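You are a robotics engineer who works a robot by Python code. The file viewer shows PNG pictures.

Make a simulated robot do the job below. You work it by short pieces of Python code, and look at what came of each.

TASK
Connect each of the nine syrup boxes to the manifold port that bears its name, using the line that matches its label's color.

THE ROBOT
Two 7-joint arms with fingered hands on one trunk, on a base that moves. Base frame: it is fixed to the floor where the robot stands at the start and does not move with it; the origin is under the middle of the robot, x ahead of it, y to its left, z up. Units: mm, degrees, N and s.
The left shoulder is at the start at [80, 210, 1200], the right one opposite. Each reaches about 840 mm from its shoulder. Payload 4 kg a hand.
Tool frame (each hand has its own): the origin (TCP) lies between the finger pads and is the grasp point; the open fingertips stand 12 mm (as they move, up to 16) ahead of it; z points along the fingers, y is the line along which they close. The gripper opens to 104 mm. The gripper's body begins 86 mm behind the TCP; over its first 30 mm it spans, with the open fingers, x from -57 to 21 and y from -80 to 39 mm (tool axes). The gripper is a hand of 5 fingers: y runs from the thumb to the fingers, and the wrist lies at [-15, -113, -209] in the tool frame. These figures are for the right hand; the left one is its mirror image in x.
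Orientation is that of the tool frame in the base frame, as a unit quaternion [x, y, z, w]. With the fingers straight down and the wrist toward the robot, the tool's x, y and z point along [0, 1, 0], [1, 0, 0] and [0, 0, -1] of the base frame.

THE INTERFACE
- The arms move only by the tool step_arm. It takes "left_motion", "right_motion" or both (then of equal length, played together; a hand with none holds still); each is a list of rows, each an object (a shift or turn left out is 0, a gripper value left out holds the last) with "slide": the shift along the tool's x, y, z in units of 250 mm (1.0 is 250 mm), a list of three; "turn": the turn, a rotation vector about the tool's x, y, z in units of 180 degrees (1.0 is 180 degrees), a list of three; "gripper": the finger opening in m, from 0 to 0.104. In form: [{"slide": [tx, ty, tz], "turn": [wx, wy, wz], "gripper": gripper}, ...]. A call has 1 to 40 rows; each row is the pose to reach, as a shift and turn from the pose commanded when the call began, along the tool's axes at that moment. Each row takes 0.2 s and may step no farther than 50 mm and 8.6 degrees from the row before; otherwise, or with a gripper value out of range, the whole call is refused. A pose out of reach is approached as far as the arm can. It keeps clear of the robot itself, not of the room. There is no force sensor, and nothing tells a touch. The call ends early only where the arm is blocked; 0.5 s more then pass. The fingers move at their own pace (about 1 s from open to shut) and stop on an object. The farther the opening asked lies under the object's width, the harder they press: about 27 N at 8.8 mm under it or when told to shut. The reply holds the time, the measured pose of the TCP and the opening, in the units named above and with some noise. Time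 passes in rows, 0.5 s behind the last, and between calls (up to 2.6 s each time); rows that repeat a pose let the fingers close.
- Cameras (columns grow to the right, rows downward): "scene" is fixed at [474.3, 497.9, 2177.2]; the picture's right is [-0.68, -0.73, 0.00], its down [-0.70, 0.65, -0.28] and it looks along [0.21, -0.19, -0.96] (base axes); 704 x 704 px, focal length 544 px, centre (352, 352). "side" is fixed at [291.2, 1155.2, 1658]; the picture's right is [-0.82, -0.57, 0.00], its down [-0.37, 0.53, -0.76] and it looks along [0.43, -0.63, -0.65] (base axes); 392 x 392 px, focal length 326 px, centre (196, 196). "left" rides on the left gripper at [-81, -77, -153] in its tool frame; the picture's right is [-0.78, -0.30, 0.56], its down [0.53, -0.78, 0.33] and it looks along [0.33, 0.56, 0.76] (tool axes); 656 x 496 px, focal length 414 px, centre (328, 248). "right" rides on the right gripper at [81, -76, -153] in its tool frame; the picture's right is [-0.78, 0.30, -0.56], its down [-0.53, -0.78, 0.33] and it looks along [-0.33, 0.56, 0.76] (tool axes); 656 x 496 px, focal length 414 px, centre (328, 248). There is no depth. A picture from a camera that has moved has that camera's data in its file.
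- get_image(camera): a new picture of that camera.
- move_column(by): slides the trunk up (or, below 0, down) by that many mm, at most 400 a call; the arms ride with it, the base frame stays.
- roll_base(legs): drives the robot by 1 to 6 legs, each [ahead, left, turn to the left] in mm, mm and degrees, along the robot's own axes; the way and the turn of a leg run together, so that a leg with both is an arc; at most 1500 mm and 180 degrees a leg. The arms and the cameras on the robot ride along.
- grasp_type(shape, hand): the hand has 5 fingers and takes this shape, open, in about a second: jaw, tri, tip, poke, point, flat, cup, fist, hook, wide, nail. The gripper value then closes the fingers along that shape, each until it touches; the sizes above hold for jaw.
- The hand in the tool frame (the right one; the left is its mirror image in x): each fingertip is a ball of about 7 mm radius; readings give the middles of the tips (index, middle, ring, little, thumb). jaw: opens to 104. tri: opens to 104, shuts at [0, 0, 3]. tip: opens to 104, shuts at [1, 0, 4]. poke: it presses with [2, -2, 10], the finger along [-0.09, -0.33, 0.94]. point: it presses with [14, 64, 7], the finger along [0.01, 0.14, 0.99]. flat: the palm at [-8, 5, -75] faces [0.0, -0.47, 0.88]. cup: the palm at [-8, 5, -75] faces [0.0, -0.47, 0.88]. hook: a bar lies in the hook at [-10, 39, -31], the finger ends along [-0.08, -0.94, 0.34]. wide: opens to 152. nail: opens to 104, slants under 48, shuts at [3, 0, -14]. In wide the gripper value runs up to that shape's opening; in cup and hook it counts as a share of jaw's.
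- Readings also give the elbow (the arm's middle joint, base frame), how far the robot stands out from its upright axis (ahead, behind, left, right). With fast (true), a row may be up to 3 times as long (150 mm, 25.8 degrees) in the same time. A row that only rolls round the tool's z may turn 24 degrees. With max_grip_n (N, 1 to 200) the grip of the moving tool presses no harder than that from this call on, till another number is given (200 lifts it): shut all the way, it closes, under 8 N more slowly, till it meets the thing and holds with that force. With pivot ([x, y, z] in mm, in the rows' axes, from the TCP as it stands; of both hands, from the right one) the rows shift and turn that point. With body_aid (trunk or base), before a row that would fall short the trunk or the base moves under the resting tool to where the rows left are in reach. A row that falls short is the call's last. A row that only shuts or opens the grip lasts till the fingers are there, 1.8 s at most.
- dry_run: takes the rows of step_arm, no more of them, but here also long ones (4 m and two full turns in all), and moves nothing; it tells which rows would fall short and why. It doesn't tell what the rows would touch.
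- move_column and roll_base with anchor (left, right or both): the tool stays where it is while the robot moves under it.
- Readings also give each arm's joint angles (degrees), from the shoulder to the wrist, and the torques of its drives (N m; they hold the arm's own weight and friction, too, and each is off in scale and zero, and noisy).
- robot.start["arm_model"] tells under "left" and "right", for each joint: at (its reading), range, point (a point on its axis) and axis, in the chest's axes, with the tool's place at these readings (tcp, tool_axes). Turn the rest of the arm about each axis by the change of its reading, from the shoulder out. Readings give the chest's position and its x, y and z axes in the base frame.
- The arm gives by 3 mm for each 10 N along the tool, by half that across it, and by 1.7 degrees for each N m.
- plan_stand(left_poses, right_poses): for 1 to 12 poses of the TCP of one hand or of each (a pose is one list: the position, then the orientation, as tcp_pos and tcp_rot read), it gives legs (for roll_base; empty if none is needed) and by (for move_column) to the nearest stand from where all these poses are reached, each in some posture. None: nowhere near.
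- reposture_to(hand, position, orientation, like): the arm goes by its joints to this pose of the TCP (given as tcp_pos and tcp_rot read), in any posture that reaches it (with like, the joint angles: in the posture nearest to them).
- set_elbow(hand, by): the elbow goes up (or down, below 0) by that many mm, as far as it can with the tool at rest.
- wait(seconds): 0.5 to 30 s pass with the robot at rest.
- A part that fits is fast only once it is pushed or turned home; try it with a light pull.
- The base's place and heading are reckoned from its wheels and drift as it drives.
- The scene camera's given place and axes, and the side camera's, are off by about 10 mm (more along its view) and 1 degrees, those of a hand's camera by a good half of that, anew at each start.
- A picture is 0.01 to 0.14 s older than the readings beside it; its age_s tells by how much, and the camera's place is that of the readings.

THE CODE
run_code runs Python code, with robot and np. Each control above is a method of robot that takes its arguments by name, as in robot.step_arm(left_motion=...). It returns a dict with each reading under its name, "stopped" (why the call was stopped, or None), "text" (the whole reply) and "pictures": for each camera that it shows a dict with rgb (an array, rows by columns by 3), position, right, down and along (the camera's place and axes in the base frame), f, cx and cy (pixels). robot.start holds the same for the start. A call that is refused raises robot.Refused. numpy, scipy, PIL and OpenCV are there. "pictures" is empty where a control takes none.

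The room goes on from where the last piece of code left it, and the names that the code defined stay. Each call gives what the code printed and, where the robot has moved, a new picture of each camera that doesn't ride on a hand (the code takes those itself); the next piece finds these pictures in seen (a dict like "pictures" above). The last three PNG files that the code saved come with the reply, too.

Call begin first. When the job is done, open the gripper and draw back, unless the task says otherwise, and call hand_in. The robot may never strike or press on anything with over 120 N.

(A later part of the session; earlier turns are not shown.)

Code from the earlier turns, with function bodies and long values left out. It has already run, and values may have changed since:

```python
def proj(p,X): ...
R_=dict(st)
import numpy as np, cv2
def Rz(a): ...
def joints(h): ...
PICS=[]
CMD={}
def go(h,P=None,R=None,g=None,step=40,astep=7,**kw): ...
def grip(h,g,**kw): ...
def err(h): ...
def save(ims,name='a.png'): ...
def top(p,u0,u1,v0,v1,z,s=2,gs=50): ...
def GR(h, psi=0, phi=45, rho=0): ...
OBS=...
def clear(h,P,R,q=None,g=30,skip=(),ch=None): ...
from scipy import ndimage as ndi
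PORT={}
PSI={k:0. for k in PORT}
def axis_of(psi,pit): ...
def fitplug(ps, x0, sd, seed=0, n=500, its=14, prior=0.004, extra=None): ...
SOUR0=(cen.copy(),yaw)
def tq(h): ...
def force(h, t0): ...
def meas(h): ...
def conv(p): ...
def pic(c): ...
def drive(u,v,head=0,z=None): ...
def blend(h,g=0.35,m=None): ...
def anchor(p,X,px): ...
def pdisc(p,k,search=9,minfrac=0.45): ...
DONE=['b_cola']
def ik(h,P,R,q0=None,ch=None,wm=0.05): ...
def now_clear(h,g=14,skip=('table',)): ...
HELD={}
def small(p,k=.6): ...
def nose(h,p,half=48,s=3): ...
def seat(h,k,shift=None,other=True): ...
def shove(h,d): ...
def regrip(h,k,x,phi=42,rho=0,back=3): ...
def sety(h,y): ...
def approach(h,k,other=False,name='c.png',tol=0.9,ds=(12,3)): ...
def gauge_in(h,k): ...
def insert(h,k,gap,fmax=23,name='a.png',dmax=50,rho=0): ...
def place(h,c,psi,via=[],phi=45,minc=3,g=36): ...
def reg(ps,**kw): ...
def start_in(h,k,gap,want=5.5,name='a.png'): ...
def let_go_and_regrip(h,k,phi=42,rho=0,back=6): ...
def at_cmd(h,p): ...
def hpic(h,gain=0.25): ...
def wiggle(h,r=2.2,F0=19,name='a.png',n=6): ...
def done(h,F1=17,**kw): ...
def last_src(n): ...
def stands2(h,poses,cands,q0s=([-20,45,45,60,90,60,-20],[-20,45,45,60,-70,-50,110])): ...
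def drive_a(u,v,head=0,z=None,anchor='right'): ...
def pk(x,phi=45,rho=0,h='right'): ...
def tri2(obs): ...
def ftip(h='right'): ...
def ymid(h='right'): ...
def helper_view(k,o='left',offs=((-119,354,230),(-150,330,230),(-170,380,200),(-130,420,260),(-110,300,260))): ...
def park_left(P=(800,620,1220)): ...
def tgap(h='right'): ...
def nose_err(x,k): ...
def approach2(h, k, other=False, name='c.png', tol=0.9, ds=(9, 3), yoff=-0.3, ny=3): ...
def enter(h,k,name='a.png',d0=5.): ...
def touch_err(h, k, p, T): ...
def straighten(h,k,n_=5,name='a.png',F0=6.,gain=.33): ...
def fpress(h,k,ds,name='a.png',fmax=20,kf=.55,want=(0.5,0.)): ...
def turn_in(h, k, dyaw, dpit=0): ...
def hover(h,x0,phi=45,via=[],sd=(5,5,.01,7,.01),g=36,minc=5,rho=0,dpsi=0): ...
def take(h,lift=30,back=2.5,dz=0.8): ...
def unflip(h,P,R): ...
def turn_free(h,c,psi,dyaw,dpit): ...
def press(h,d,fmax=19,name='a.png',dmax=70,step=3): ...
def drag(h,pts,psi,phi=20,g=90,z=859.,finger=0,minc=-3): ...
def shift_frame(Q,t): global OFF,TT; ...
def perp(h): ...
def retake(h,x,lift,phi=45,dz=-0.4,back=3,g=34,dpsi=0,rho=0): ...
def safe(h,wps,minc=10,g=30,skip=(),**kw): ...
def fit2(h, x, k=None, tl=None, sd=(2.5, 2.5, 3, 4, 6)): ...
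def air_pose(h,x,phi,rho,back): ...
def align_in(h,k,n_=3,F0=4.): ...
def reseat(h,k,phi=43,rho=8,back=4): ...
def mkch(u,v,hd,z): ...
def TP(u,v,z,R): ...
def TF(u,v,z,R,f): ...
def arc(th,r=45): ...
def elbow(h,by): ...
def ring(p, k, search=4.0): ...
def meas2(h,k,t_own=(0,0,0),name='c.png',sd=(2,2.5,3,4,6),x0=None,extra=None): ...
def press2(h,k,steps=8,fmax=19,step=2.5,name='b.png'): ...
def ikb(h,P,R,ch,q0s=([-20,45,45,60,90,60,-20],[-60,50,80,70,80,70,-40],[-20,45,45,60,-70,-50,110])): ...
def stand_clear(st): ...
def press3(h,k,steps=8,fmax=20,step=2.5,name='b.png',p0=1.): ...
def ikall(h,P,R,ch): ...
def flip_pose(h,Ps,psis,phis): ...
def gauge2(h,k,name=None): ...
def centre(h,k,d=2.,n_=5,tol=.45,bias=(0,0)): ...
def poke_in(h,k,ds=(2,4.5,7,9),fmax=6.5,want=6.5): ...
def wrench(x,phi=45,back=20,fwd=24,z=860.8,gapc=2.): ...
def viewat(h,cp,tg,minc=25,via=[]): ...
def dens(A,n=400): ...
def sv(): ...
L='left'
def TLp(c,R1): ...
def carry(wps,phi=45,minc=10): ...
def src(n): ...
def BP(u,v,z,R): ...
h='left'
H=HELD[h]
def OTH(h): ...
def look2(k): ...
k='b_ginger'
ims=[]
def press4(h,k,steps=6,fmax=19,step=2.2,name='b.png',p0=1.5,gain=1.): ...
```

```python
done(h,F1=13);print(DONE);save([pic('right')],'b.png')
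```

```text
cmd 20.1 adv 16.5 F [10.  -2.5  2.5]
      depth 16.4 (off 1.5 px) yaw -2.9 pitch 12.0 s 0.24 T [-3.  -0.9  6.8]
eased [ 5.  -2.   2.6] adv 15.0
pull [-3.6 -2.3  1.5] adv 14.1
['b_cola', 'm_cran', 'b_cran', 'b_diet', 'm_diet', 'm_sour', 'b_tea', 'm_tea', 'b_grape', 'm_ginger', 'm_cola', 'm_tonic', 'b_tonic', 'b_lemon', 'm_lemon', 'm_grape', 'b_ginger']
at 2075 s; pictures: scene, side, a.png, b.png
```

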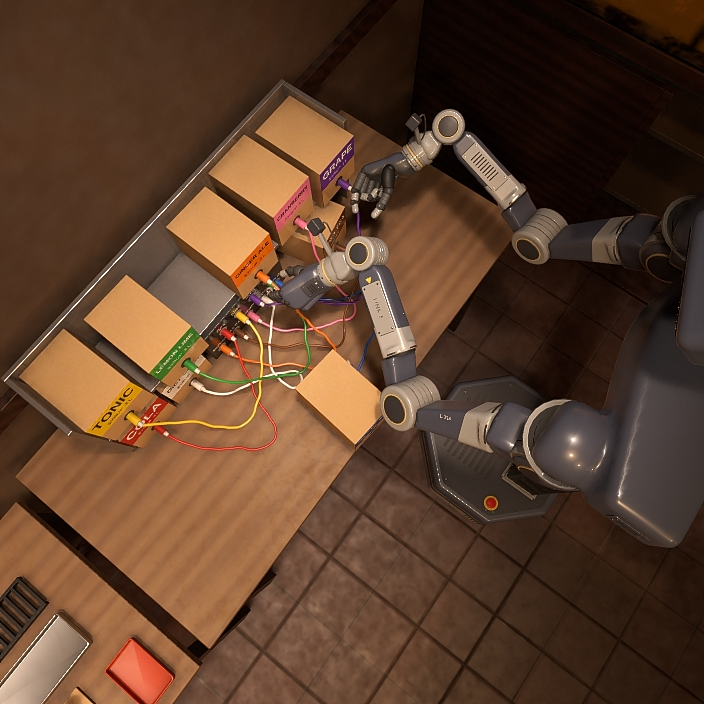

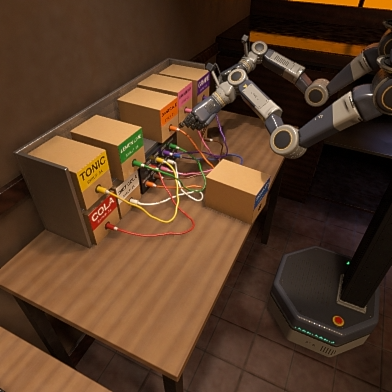

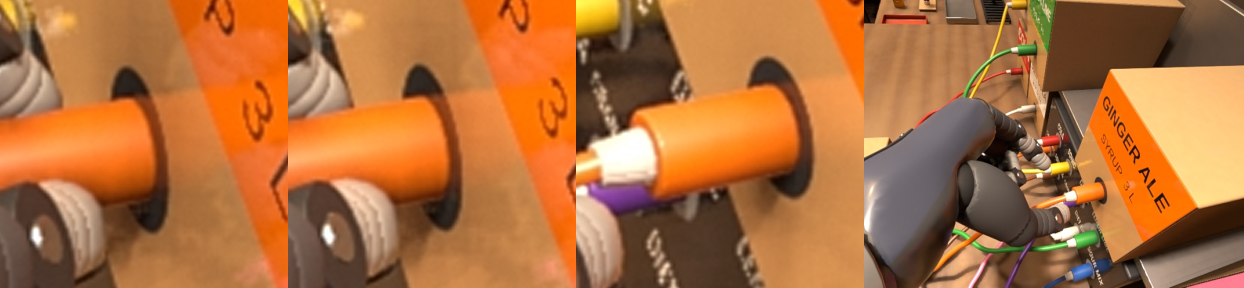

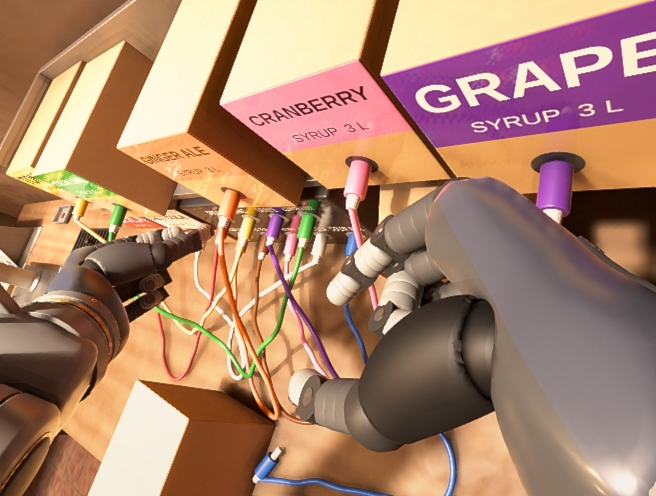

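```python
P,R=CMD['right'];safe('right',[(P+[-40,-80,60],R),(np.array([760,-260,1200.]),GR('right',50,50))],minc=25)
P,R=CMD[L];safe(L,[(P+[-20,0,45],R),(np.array([850,170,1150.]),GR(L,-20,55))],minc=15);blend(L,.5)
print(joints(L),joints('right'))
for st in [(130,80,0,1290),(130,40,0,1260),(100,60,0,1290)]:
    ch=mkch(*st);q=[0,20,-20,90,-30,-70,110];print(st,stand_clear(st))
    for c,psi in [((590,250,930),-7),((625,247,925),-7),((765,238,925),3)]:
        R=GR(L,psi,60);q,e,m=ik(L,np.array(c,float),R,q0=q,ch=ch);print('   ',c,round(e,1),round(m),np.round(q),clear(L,np.array(c,float),R,q,80,ch=ch,skip=('sour',)))
print(OBS['sour'],SOUR0)
```

```text
check right clear (72.2, 'grape', 5, array([ 892.4, -126.6, 1141.8])) margin 15 ikerr 0.0 qend [ 34.2  24.8 -22.5 132.5  20.4 -94.9  63.8]
check left clear (59.5, 'ginger', 0, array([ 960.5,  133.2, 1097.3])) margin 18 ikerr 0.0 qend [ 27.8  24.5 -39.4 113.7 -18.8 -79.9  99.5]
[ 35.5  28.4 -50.1 113.8 -16.6 -81.9 104.7] [ 15.7  23.8  -2.8 132.3  16.  -97.6  57.3]
(130, 80, 0, 1290) {'left': ((117.7, 'sour', 10), array([ 701.,  303., 1117.]), array([ 305.,  379., 1020.])), 'right': ((298.3, 'table', 21), array([ 605., -122., 1167.]), array([ 306., -159., 1008.]))}
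    (590, 250, 930) 0.0 23 [ -7. -12. -24. 101. -69. -66. 149.] (71.6, 'table', 1)
    (625, 247, 925) 0.0 23 [ -5.  -5. -24.  96. -66. -66. 149.] (58.2, 'table', 1)
    (765, 238, 925) 0.0 15 [-15.  27. -17.  61. -59. -74. 157.] (48.6, 'table', 10)
(130, 40, 0, 1260) {'left': ((83.7, 'sour', 10), array([ 701.,  263., 1087.]), array([305., 339., 990.])), 'right': ((270.7, 'table', 1), array([ 605., -162., 1137.]), array([ 306., -199.,  978.]))}
    (590, 250, 930) 0.0 32 [ -3. -15. -19. 110. -64. -60. 140.] (71.6, 'table', 1)
    (625, 247, 925) 0.0 33 [ -1.  -8. -19. 104. -61. -60. 139.] (58.2, 'table', 1)
    (765, 238, 925) 0.0 24 [ -9.  24. -16.  70. -57. -72. 148.] (48.6, 'table', 10)
(100, 60, 0, 1290) {'left': ((114.6, 'sour', 10), array([ 671.,  283., 1117.]), array([ 275.,  359., 1020.])), 'right': ((302.8, 'table', 1), array([ 575., -142., 1167.]), array([ 276., -179., 1008.]))}
    (590, 250, 930) 0.0 26 [ -3.  -9. -21.  99. -65. -61. 146.] (71.6, 'table', 1)
    (625, 247, 925) 0.0 26 [ -2.  -2. -22.  93. -63. -61. 146.] (58.2, 'table', 1)
    (765, 238, 925) 0.0 15 [-12.  31. -16.  55. -59. -69. 157.] (48.6, 'table', 10)
((720, 236, 916), (95, 62, 66), -6.8) (array([894.3, 245.8, 981.3]), np.float64(8.301751694597199))
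at 2079 s; pictures: scene, side
```

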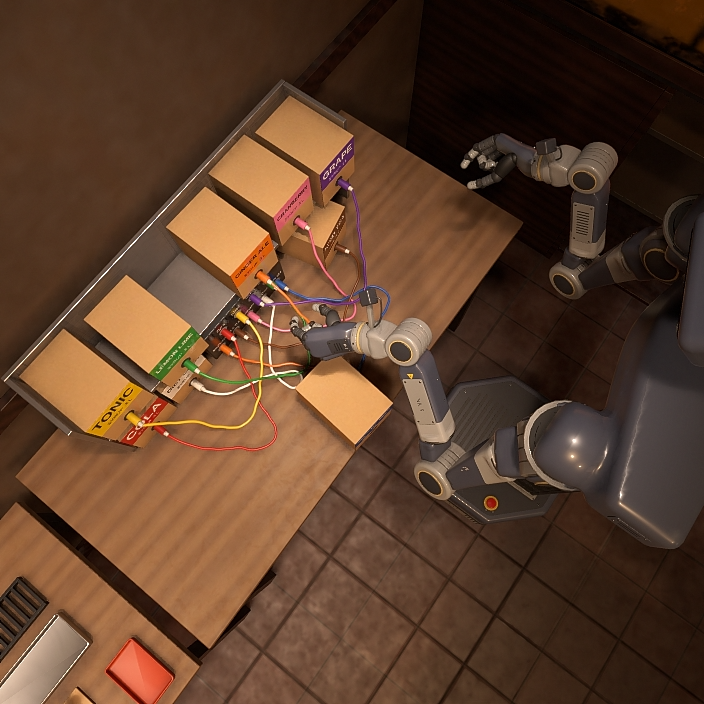

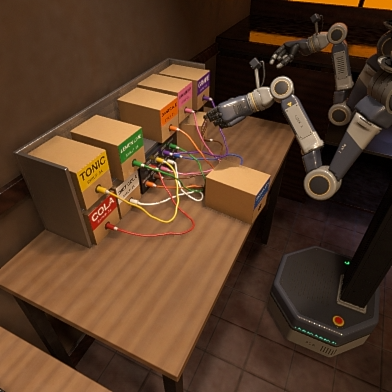

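```python
drive(130,-10,0,1290)
R=GR(L,-7,60)
safe(L,[(np.array([570,250,1090.]),R),(np.array([545,256,960.]),R)],minc=25,g=36);blend(L,.5)
print(joints(L));p=hpic(L)
def boxpts(c,yaw):
    Q=Rz(yaw);return np.array([np.array([c[0],c[1],0])+Q@np.array([a*95,b*61,0])+[0,0,z] for z in(850,982) for a,b in((-1,1),(-1,-1),(1,-1),(1,1))])
def drawbox(p,c,yaw):
    im=p['rgb'].copy();U=proj(p,boxpts(c,yaw))
    for i,j in[(0,1),(1,2),(2,3),(3,0),(4,5),(5,6),(6,7),(7,4),(0,4),(1,5),(2,6),(3,7)]:
        for t in np.linspace(0,1,25): x=U[i]*(1-t)+U[j]*t;cv2.circle(im,(int(round(x[0])),int(round(x[1]))),0,(0,255,255),-1)
    return im
ps=pic('scene')
save([drawbox(p,(720,236),-6.8),cv2.resize(drawbox(ps,(720,236),-6.8)[290:455,260:425],None,fx=3,fy=3,interpolation=cv2.INTER_CUBIC)],'a.png')
```

```text
chest [ 127.   -11.2 1288.9] 1.1
check left clear (62.6, 'sour', 0, array([551.2, 254.5, 992.5])) margin 14 ikerr 0.0 qend [ 36.3 -33.6 -28.5 117.  -59.5 -29.4 120.2]
[ 27.8 -31.6 -24.5 117.2 -60.3 -33.5 125.1]
at 2086 s; pictures: scene, side, a.png
```

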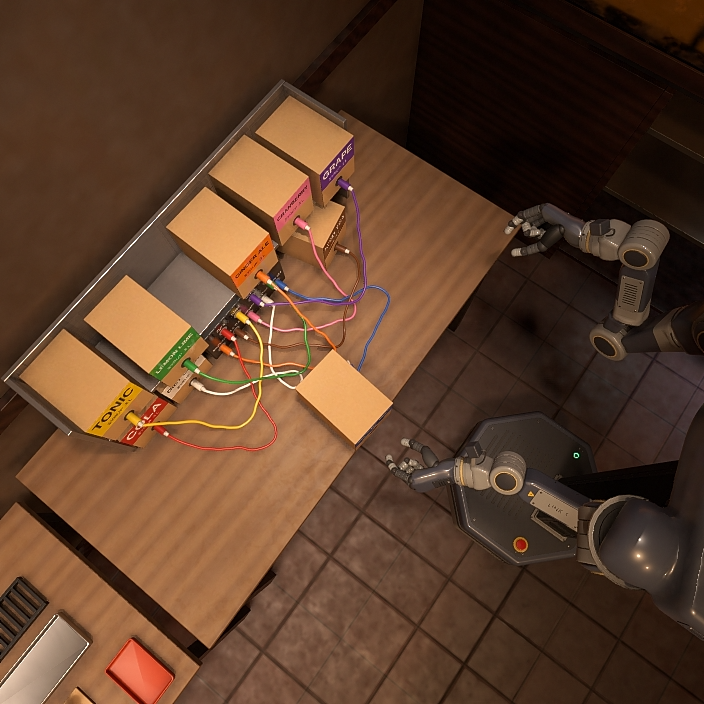

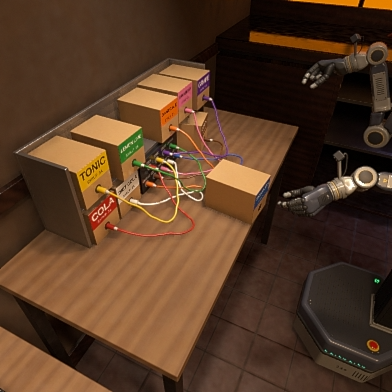

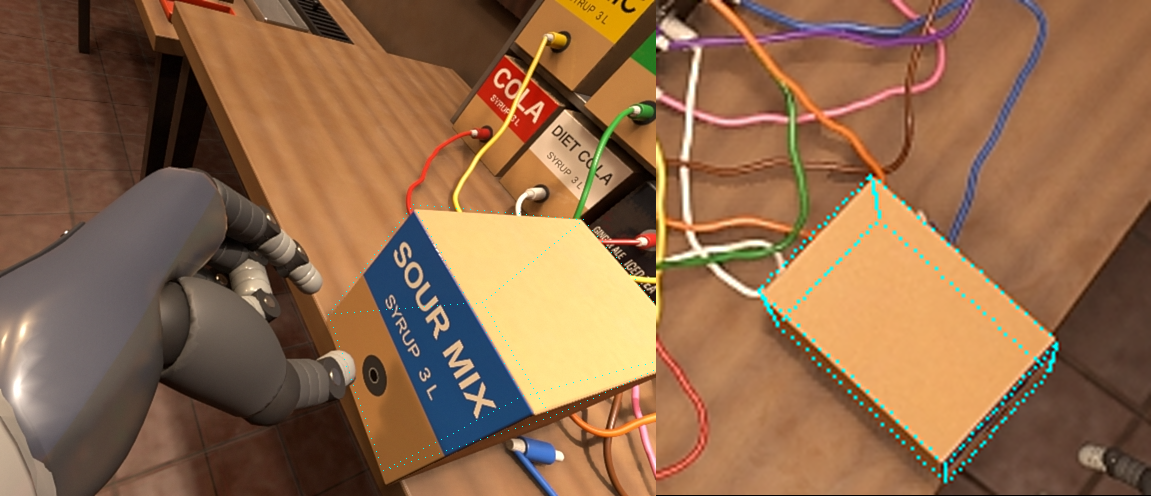

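```python
def fitbox(p,x0,sd=(6,6,3)):
    g=cv2.GaussianBlur(p['rgb'].astype(np.float32).mean(2),(0,0),.7);t=np.linspace(.08,.92,22)
    def sc(x):
        U=proj(p,boxpts(x[:2],x[2])[4:]);c=U.mean(0);s=0
        for i in range(4):
            a,b=U[i],U[(i+1)%4];E=a+(b-a)*t[:,None];n=np.array([(b-a)[1],-(b-a)[0]]);n/=np.linalg.norm(n);n*=np.sign((a-c)@n)
            A=E-n*1.;B=E+n*1.;d=ndi.map_coordinates(g,[A[:,1],A[:,0]],order=1)-ndi.map_coordinates(g,[B[:,1],B[:,0]],order=1);s+=np.tanh(d/25).mean()
        return s/4
    rng=np.random.default_rng(0);x=np.array(x0,float);best=sc(x);sd=np.array(sd,float)
    for f in (1,1,.5,.25,.1,.05):
        for c in x+rng.normal(size=(150,3))*sd*f:
            s=sc(c)
            if s>best:best,x=s,c
    return x,best
print(fitbox(ps,(720,236,-6.8)))
p0=conv(robot.start['pictures']['scene']);print([ (i,q.get('cam')) for i,q in enumerate(PICS[:5])])
p0=dict(ps);p0['rgb']=robot.start['pictures']['scene']['rgb'];B0,s=fitbox(p0,(894,246,8.3));print('original',B0,s)
save([cv2.resize(drawbox(p0,B0[:2],B0[2])[250:415,200:365],None,fx=3,fy=3,interpolation=cv2.INTER_CUBIC)],'a.png')
grip(L,76);print(ftip(L))
R=GR(L,-6.8,60);face=np.array([625.7,247.2,925]);n=axis_of(-6.8,0)
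safe(L,[(face-n*40,R)],g=76,minc=8);blend(L,.5);t0=tq(L)
for d in (-18,-12,-6,0,6):
    go(L,face+n*d,R,step=4);print(d,force(L,t0),err(L)[0])
save([pic(L)],'b.png')
```

```text
(array([719.5, 236.1,  -6.8]), np.float32(0.9055693))
[(0, 'right'), (1, 'left'), (2, 'right'), (3, 'right'), (4, 'right')]
original [886.9 245.5   8.7] 0.86220986
(array([ 0.1, 44.7,  4. ]), array([  0. , -46.1,   3.2]), 75.4)
check left clear (25.9, 'sour', 0, array([586. , 251.9, 925. ])) margin 36 ikerr 0.0 qend [ 32.2 -23.1 -30.1 105.5 -65.1 -34.5 132.1]
-18 [ 4.4  0.7 -1. ] [ 0.5  0.1 -1.2]
-12 [13.5  1.4 -2.8] [-3.   0.5  0.9]
-6 [18.6  1.2 -2.7] [-7.4  2.4  0.2]
0 [18.9 -0.1 -1.3] [-6.5  3.2 -1.8]
6 [23.8 -1.9 -2.9] [-8.4  2.8 -1. ]
at 2092 s; pictures: scene, side, a.png, b.png
```

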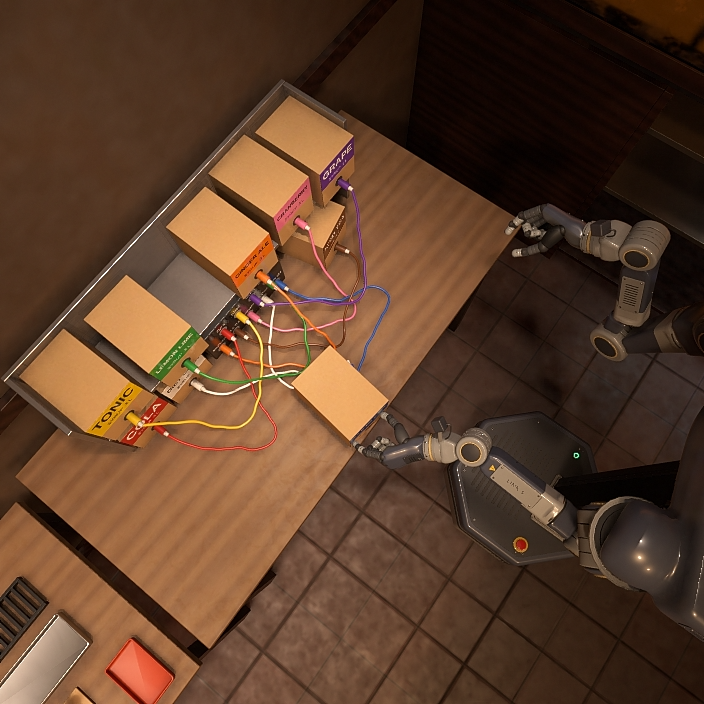

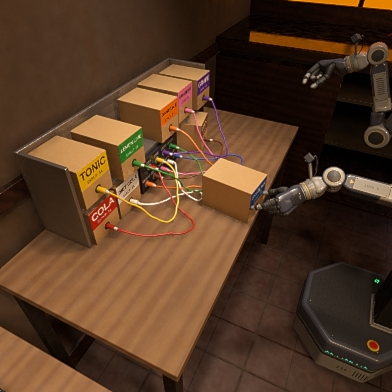

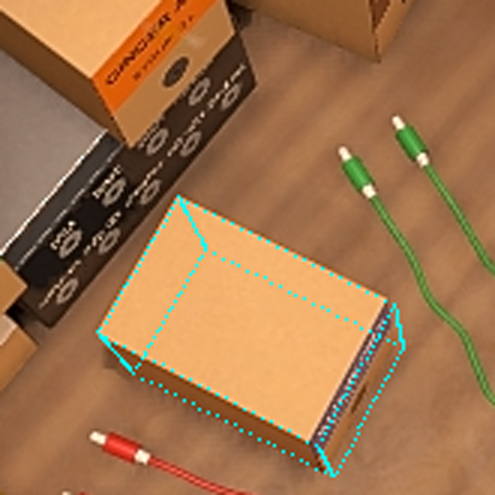

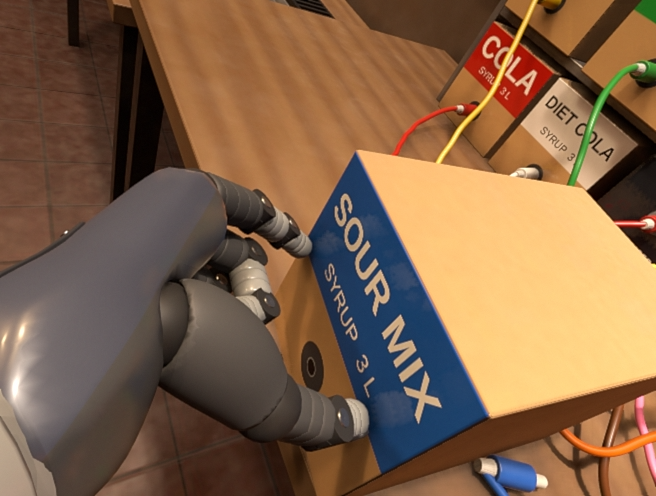

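```python
B,s=fitbox(pic('scene'),(732,235,-6.8));print(B,s,CMD[L][0])
def pushto(u,v,psi):
    global B
    R=GR(L,psi,60);P0=CMD[L][0].copy();go(L,np.array([u,v,925.]),R,step=5,astep=1);F=force(L,t0)
    ps=pic('scene');B,s=fitbox(ps,(B[0]+u-P0[0],B[1]+v-P0[1],B[2]));print('box',np.round(B,1),'s %.2f'%s,'F',F,'err',err(L)[0],joints(L));return F,ps
for (u,v,psi) in [(657,244,-5.5),(682,243,-3.5)]:
    F,ps=pushto(u,v,psi)
    if F[0]>35:break
save([pic(L),cv2.resize(drawbox(ps,B[:2],B[2])[260:425,200:400],None,fx=3,fy=3,interpolation=cv2.INTER_CUBIC)],'a.png')
```

```text
[731.9 234.8  -8.1] 0.92216885 [631.7 246.5 925. ]
box [755.6 231.1  -8.4] s 0.89 F [25.5 -0.1 -2.7] err [-7.1  3.9  0.3] [ 31.   -6.2 -39.1  95.6 -60.3 -48.1 136.1]
box [780.5 226.2  -8. ] s 0.86 F [30.8  1.3 -2.5] err [-8.2 -0.5  0.4] [ 28.6   1.4 -42.1  90.7 -57.8 -55.  139.8]
at 2096 s; pictures: scene, side, a.png
```

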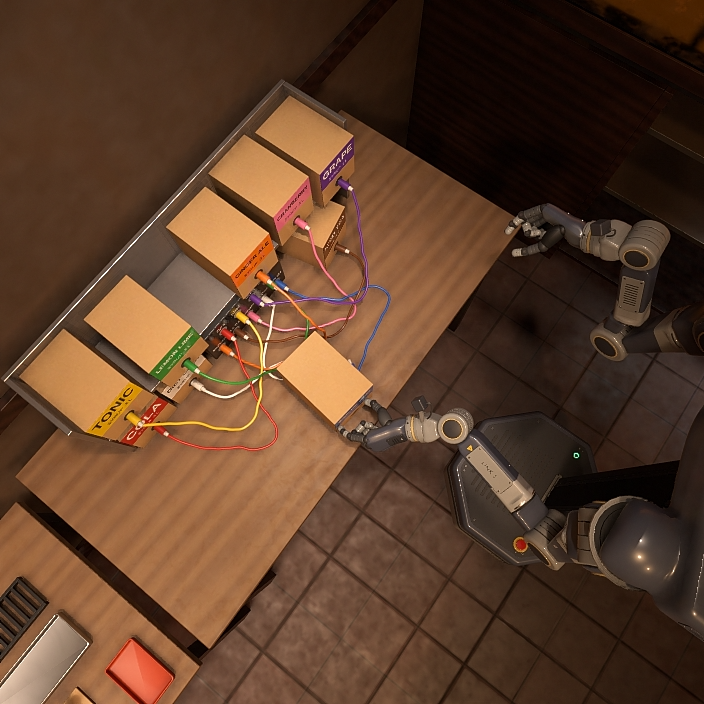

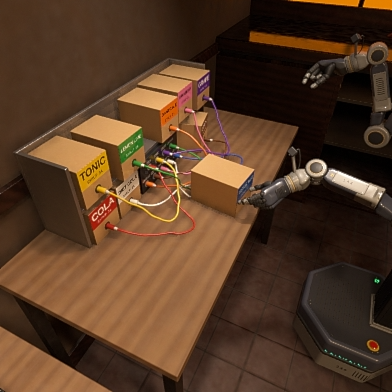

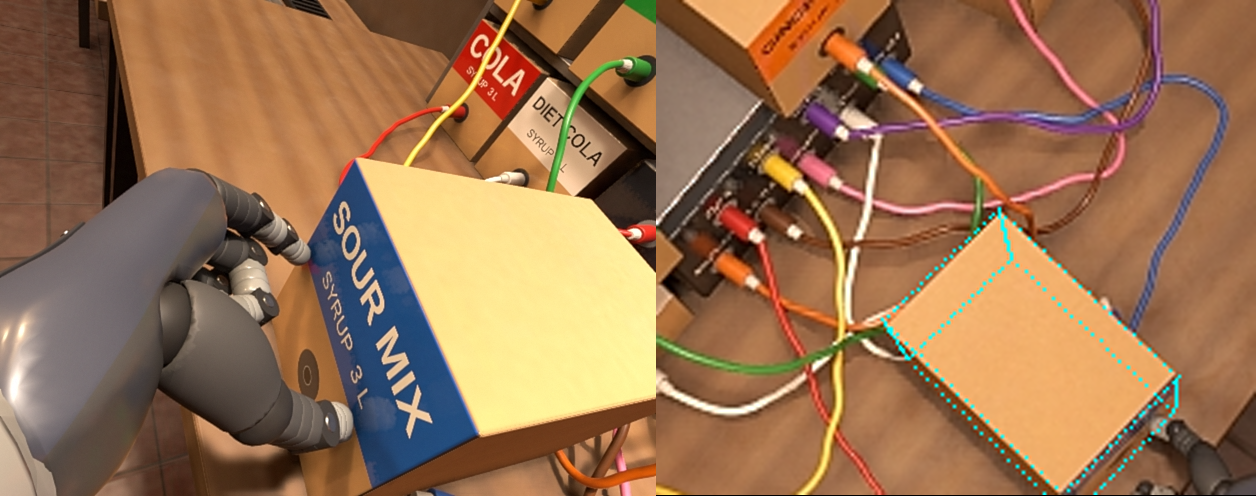

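```python
pr=None
for cp in [(860,-60,1180),(820,-60,1180),(780,-80,1200),(740,-80,1200)]:
    pr=viewat('right',cp,(930,230,890))
    if pr is not None:break
for (u,v,psi) in [(690,243,3),(702,243,8)]:
    F,ps=pushto(u,v,psi)
    if err(L)[0][0]<-13:break
save([pic('right'),pic(L)],'a.png')
```

```text
view [ 819.   61. 1040.] 60
check right clear (103.3, 'sour', 1, array([ 818.6,   60.6, 1040.2])) margin 19 ikerr 0.0 qend [ -6.   66.4  -9.6  23.8  51.8 -68.2  67.2]
box [792.3 224.9  -4.5] s 0.86 F [30.4  6.9  2. ] err [-5.8 -1.8 -4. ] [ 24.1   6.9 -44.3  86.1 -58.1 -65.  147. ]
box [813.5 227.7  -1.6] s 0.87 F [31.3  9.9  2.3] err [-4.9 -3.4 -3.3] [ 18.9  13.2 -44.9  80.6 -56.2 -73.3 152.8]
at 2102 s; pictures: scene, side, a.png
```

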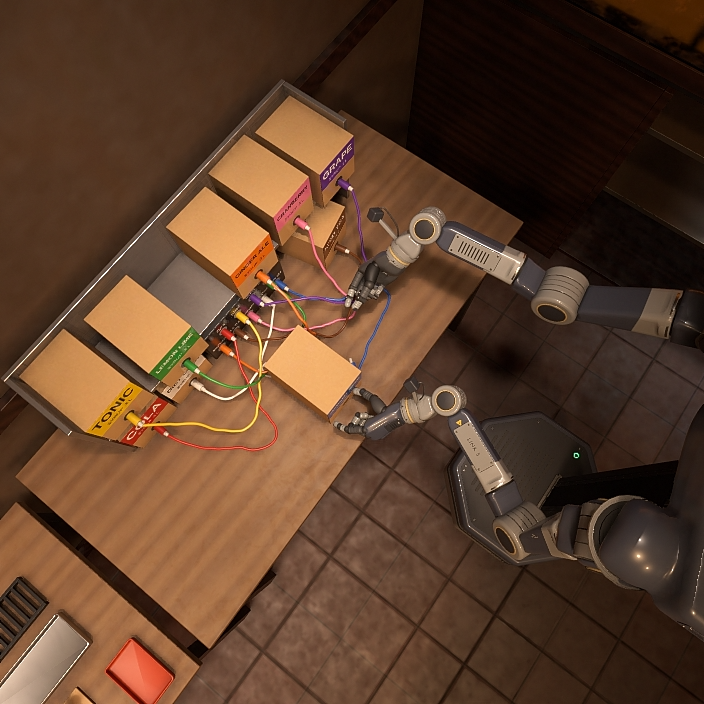

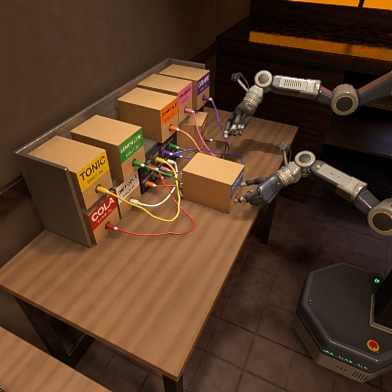

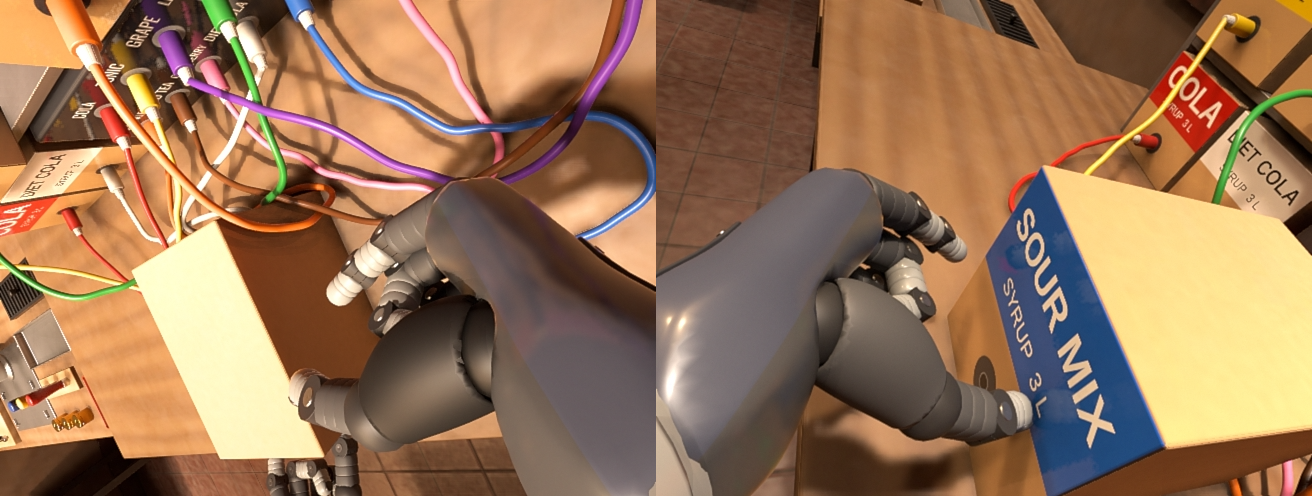

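```python
ims=[]
for (u,v,psi) in [(718,244,8),(734,245,8),(749,246,8)]:
    F,ps=pushto(u,v,psi);ims.append(pic('right')['rgb'][0:330,0:440])
    if err(L)[0][0]<-12 or B[0]>856:break
save(ims,'a.png');save([pic(L),cv2.resize(drawbox(ps,B[:2],B[2])[260:425,200:400],None,fx=3,fy=3,interpolation=cv2.INTER_CUBIC)],'b.png')
```

```text
box [822.4 230.2   0.2] s 0.83 F [32.   9.9  0.1] err [-5.  -1.8 -0.9] [ 17.5  16.5 -44.3  77.8 -54.1 -73.5 153.4]
box [840.3 230.8   2. ] s 0.79 F [35.   9.9  0.3] err [-6.1 -2.2 -0.7] [ 16.   19.5 -43.7  74.4 -52.3 -73.  154.3]
box [848.7 233.9   4.5] s 0.84 F [36.9 12.  -0.1] err [-6.9 -3.6 -1.5] [ 14.7  22.2 -43.2  71.4 -50.9 -72.7 155.1]
at 2106 s; pictures: scene, side, a.png, b.png
```

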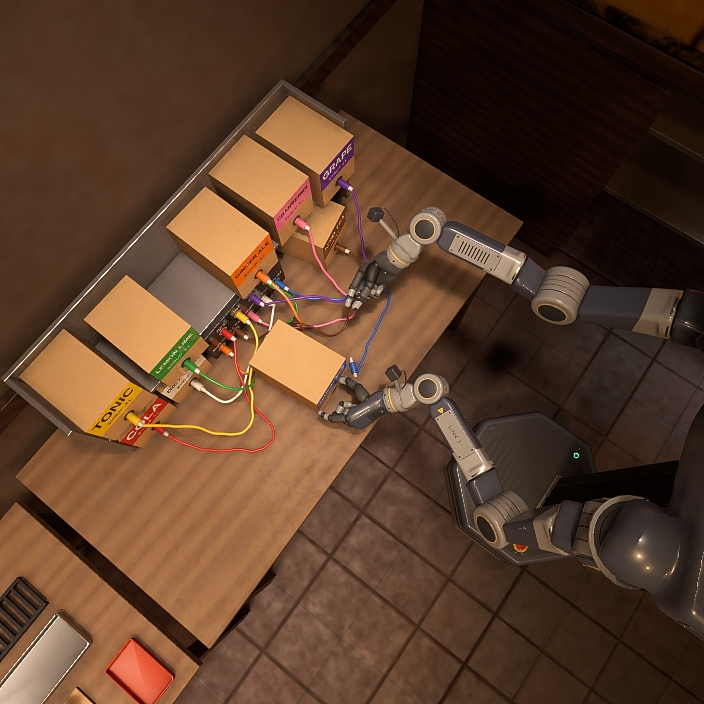

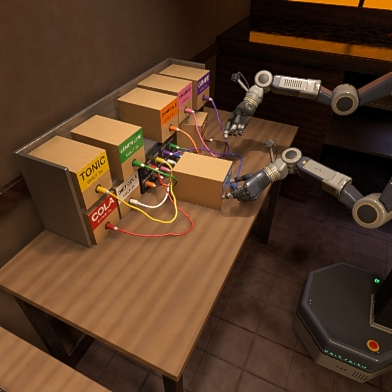

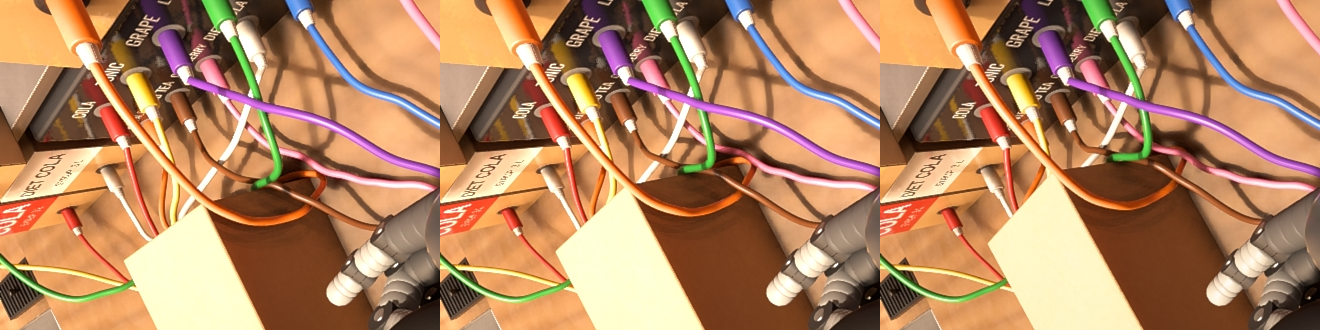

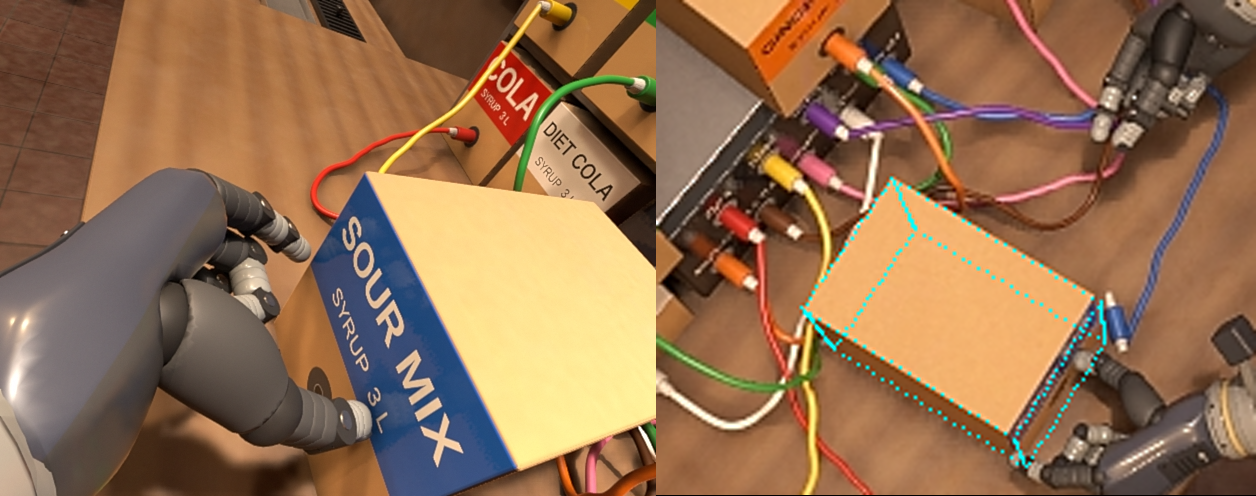

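```python
F,ps=pushto(759,247,8);a=pic('right')
R=CMD[L][1];go(L,CMD[L][0]-axis_of(6,0)*35+[0,0,5],R,step=8);go(L,np.array([690,250,965.]),R,step=15);blend(L,.5)
ps=pic('scene');B,s=fitbox(ps,B,(2,2,1));print(B,s,B-B0)
pl=hpic(L)
save([a,pl],'a.png')
d0=cv2.resize(p0['rgb'][270:425,220:375],None,fx=3,fy=3,interpolation=cv2.INTER_CUBIC);d1=cv2.resize(ps['rgb'][270:425,220:375],None,fx=3,fy=3,interpolation=cv2.INTER_CUBIC)
save([d0,d1],'b.png')
```

```text
box [861.9 236.2   5.9] s 0.85 F [37.7 12.7  0.2] err [-8.9 -4.5 -1.4] [ 13.7  24.1 -42.8  69.  -50.1 -72.3 155.7]
[862.7 236.7   6.1] 0.82915586 [-24.2  -8.8  -2.6]
at 2110 s; pictures: scene, side, a.png, b.png
```

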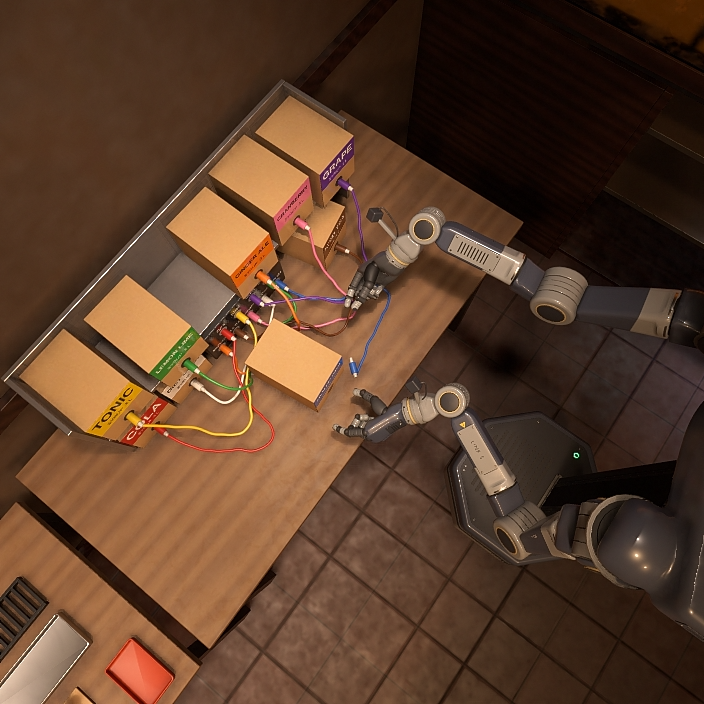

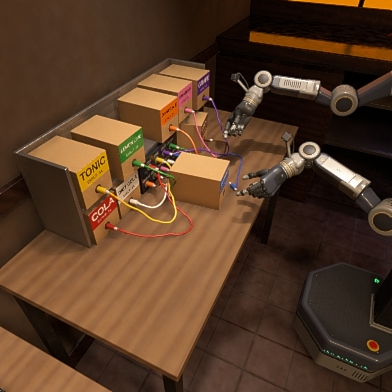

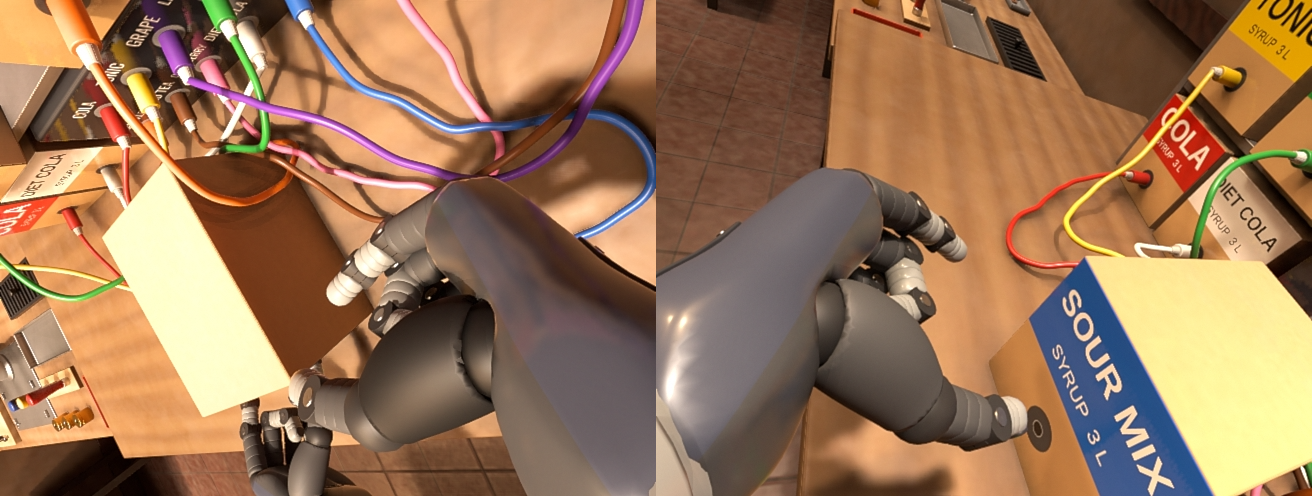

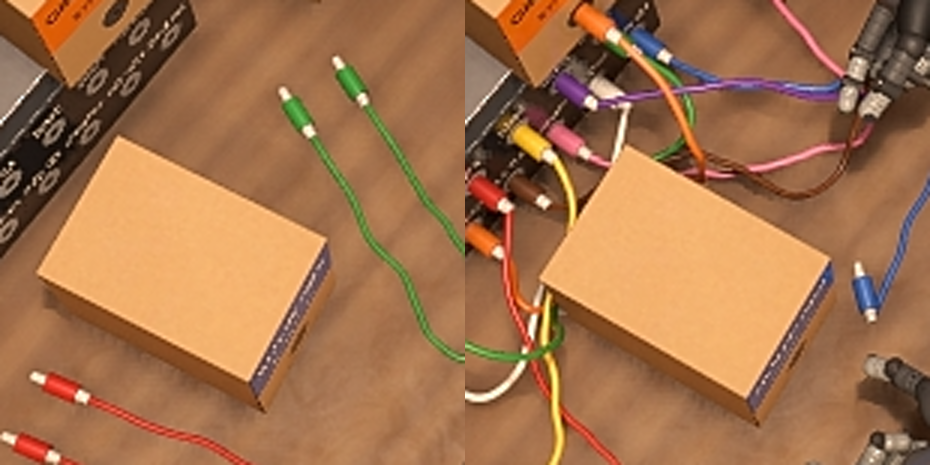

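```python
OBS['sour']=((862,237,916),(95,62,66),6.1)
k='b_sour';PSI[k]=6.1;PORT[k]=np.array([862-94*np.cos(np.radians(6.1)),237-94*np.sin(np.radians(6.1)),883.])
dd=pdisc(pl,k,search=14);print(PORT[k],dd and (dd['px'],proj(pl,PORT[k]),anchor(pl,PORT[k],dd['px'])[1]))
grip(L,34)
safe(L,[(np.array([660,330,1120.]),GR(L,-30,55))],minc=15);blend(L,.5)
h='right';P,R=CMD[h]
safe(h,[(P+[-50,-30,10],R),(np.array([720,70,960.]),GR(h,60,35))],minc=20);blend(h,.6);print(joints(h))
p=hpic(h);xb,s=fitplug([p],np.array([757,150,858,-25,0.]),(8,8,.01,8,.01));print(xb,s)
save([p,top(p,640,880,-120,260,858,s=2)],'a.png')
```

```text
[768.5 227.  883. ] (array([381.7, 428.2]), array([384.3, 420.9]), array([1.8, 3.8, 2.3]))
check left clear (65.8, 'sour', 0, array([684. , 266. , 995.9])) margin 30 ikerr 0.0 qend [ 49.2  20.6 -27.6 116.8  15.4 -71.8  65.4]
check right clear (94.6, 'table', 1, array([720.,  70., 960.])) margin 34 ikerr 0.0 qend [-12.7  33.  -31.2  76.2 -13.7 -65.5  90. ]
[-17.5  31.1 -22.5  77.2 -16.1 -64.9  85.6]
[755.1 144.5 858.  -37.7   0. ] 0.5195618192494754
at 2116 s; pictures: scene, side, a.png
```

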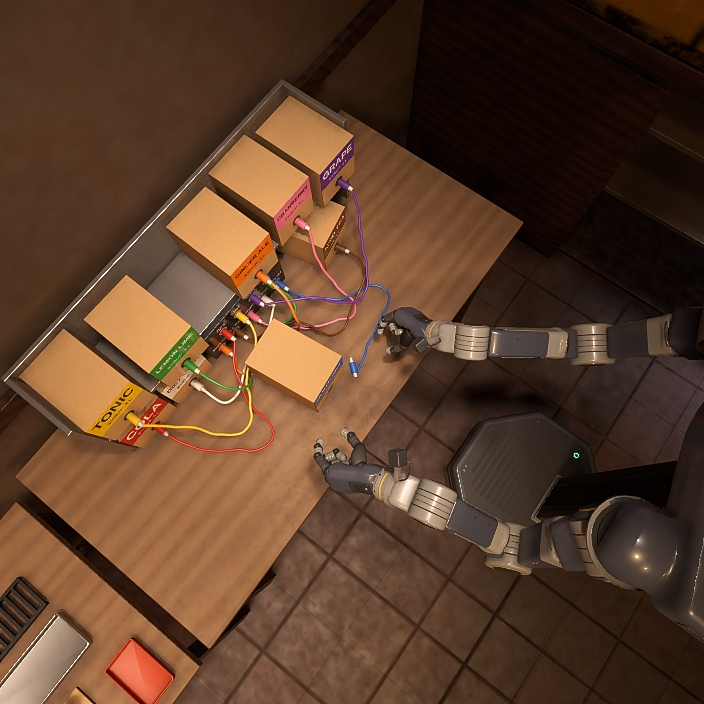

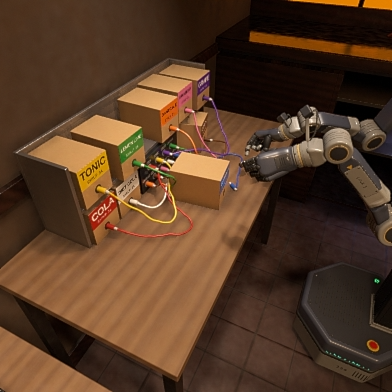

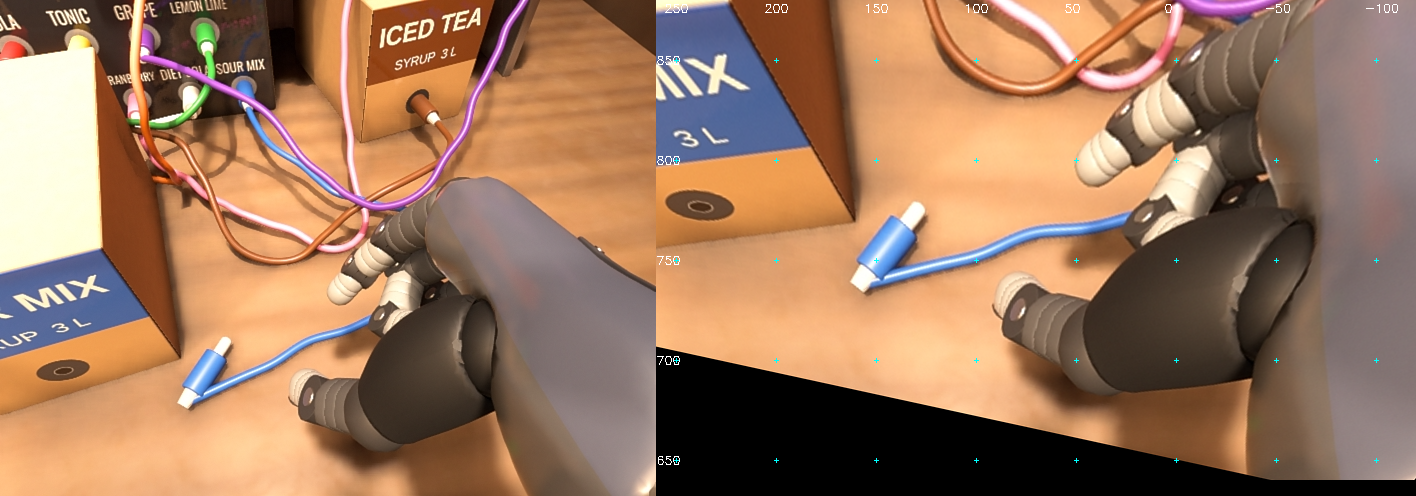

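```python
grip(h,60);print(ftip(h))
fi=np.array(R_[h+'_fingertips'][0]);R=GR(h,85,35,0)
def IP(u,v,z,R=None): R=CMD[h][1] if R is None else R;return np.array([u,v,z],float)-R@fi
safe(h,[(IP(772,90,900,R),R),(IP(772,92,875,R),R)],g=60,minc=8,step=12);blend(h,.4)
t0=tq(h);go(h,IP(772,92,860),R,step=4);print(force(h,t0),err(h)[0],now_clear(h,60,skip=()))
ims=[small(pic(h),.66)]
for u,v in ((750,90),(730,86)):
    go(h,IP(u,v,860),R,step=4);p=pic(h);ims.append(small(p,.66));print(force(h,t0),err(h)[0])
save(ims,'a.png');save([top(p,620,860,-120,260,858,s=2)],'b.png')
```

```text
(array([-0.1, 36.8,  3.7]), array([  0.2, -37.8,   3.4]), 60.7)
check right clear (12.6, 'table', 1, array([735.2,  93.2, 878.1])) margin 55 ikerr 0.0 qend [ -9.1  34.3 -28.3  57.3  13.8 -39.1  51.5]
[-6.1 -6.1  3.2] [1.1 1.1 0.3] (-2.4, 'table', 1)
[-7.7 -6.6  4.3] [ 0.9 -1.5  1.8]
[-9.  -7.1  4.2] [ 1.9  1.1 -1.8]
at 2124 s; pictures: scene, side, a.png, b.png
```

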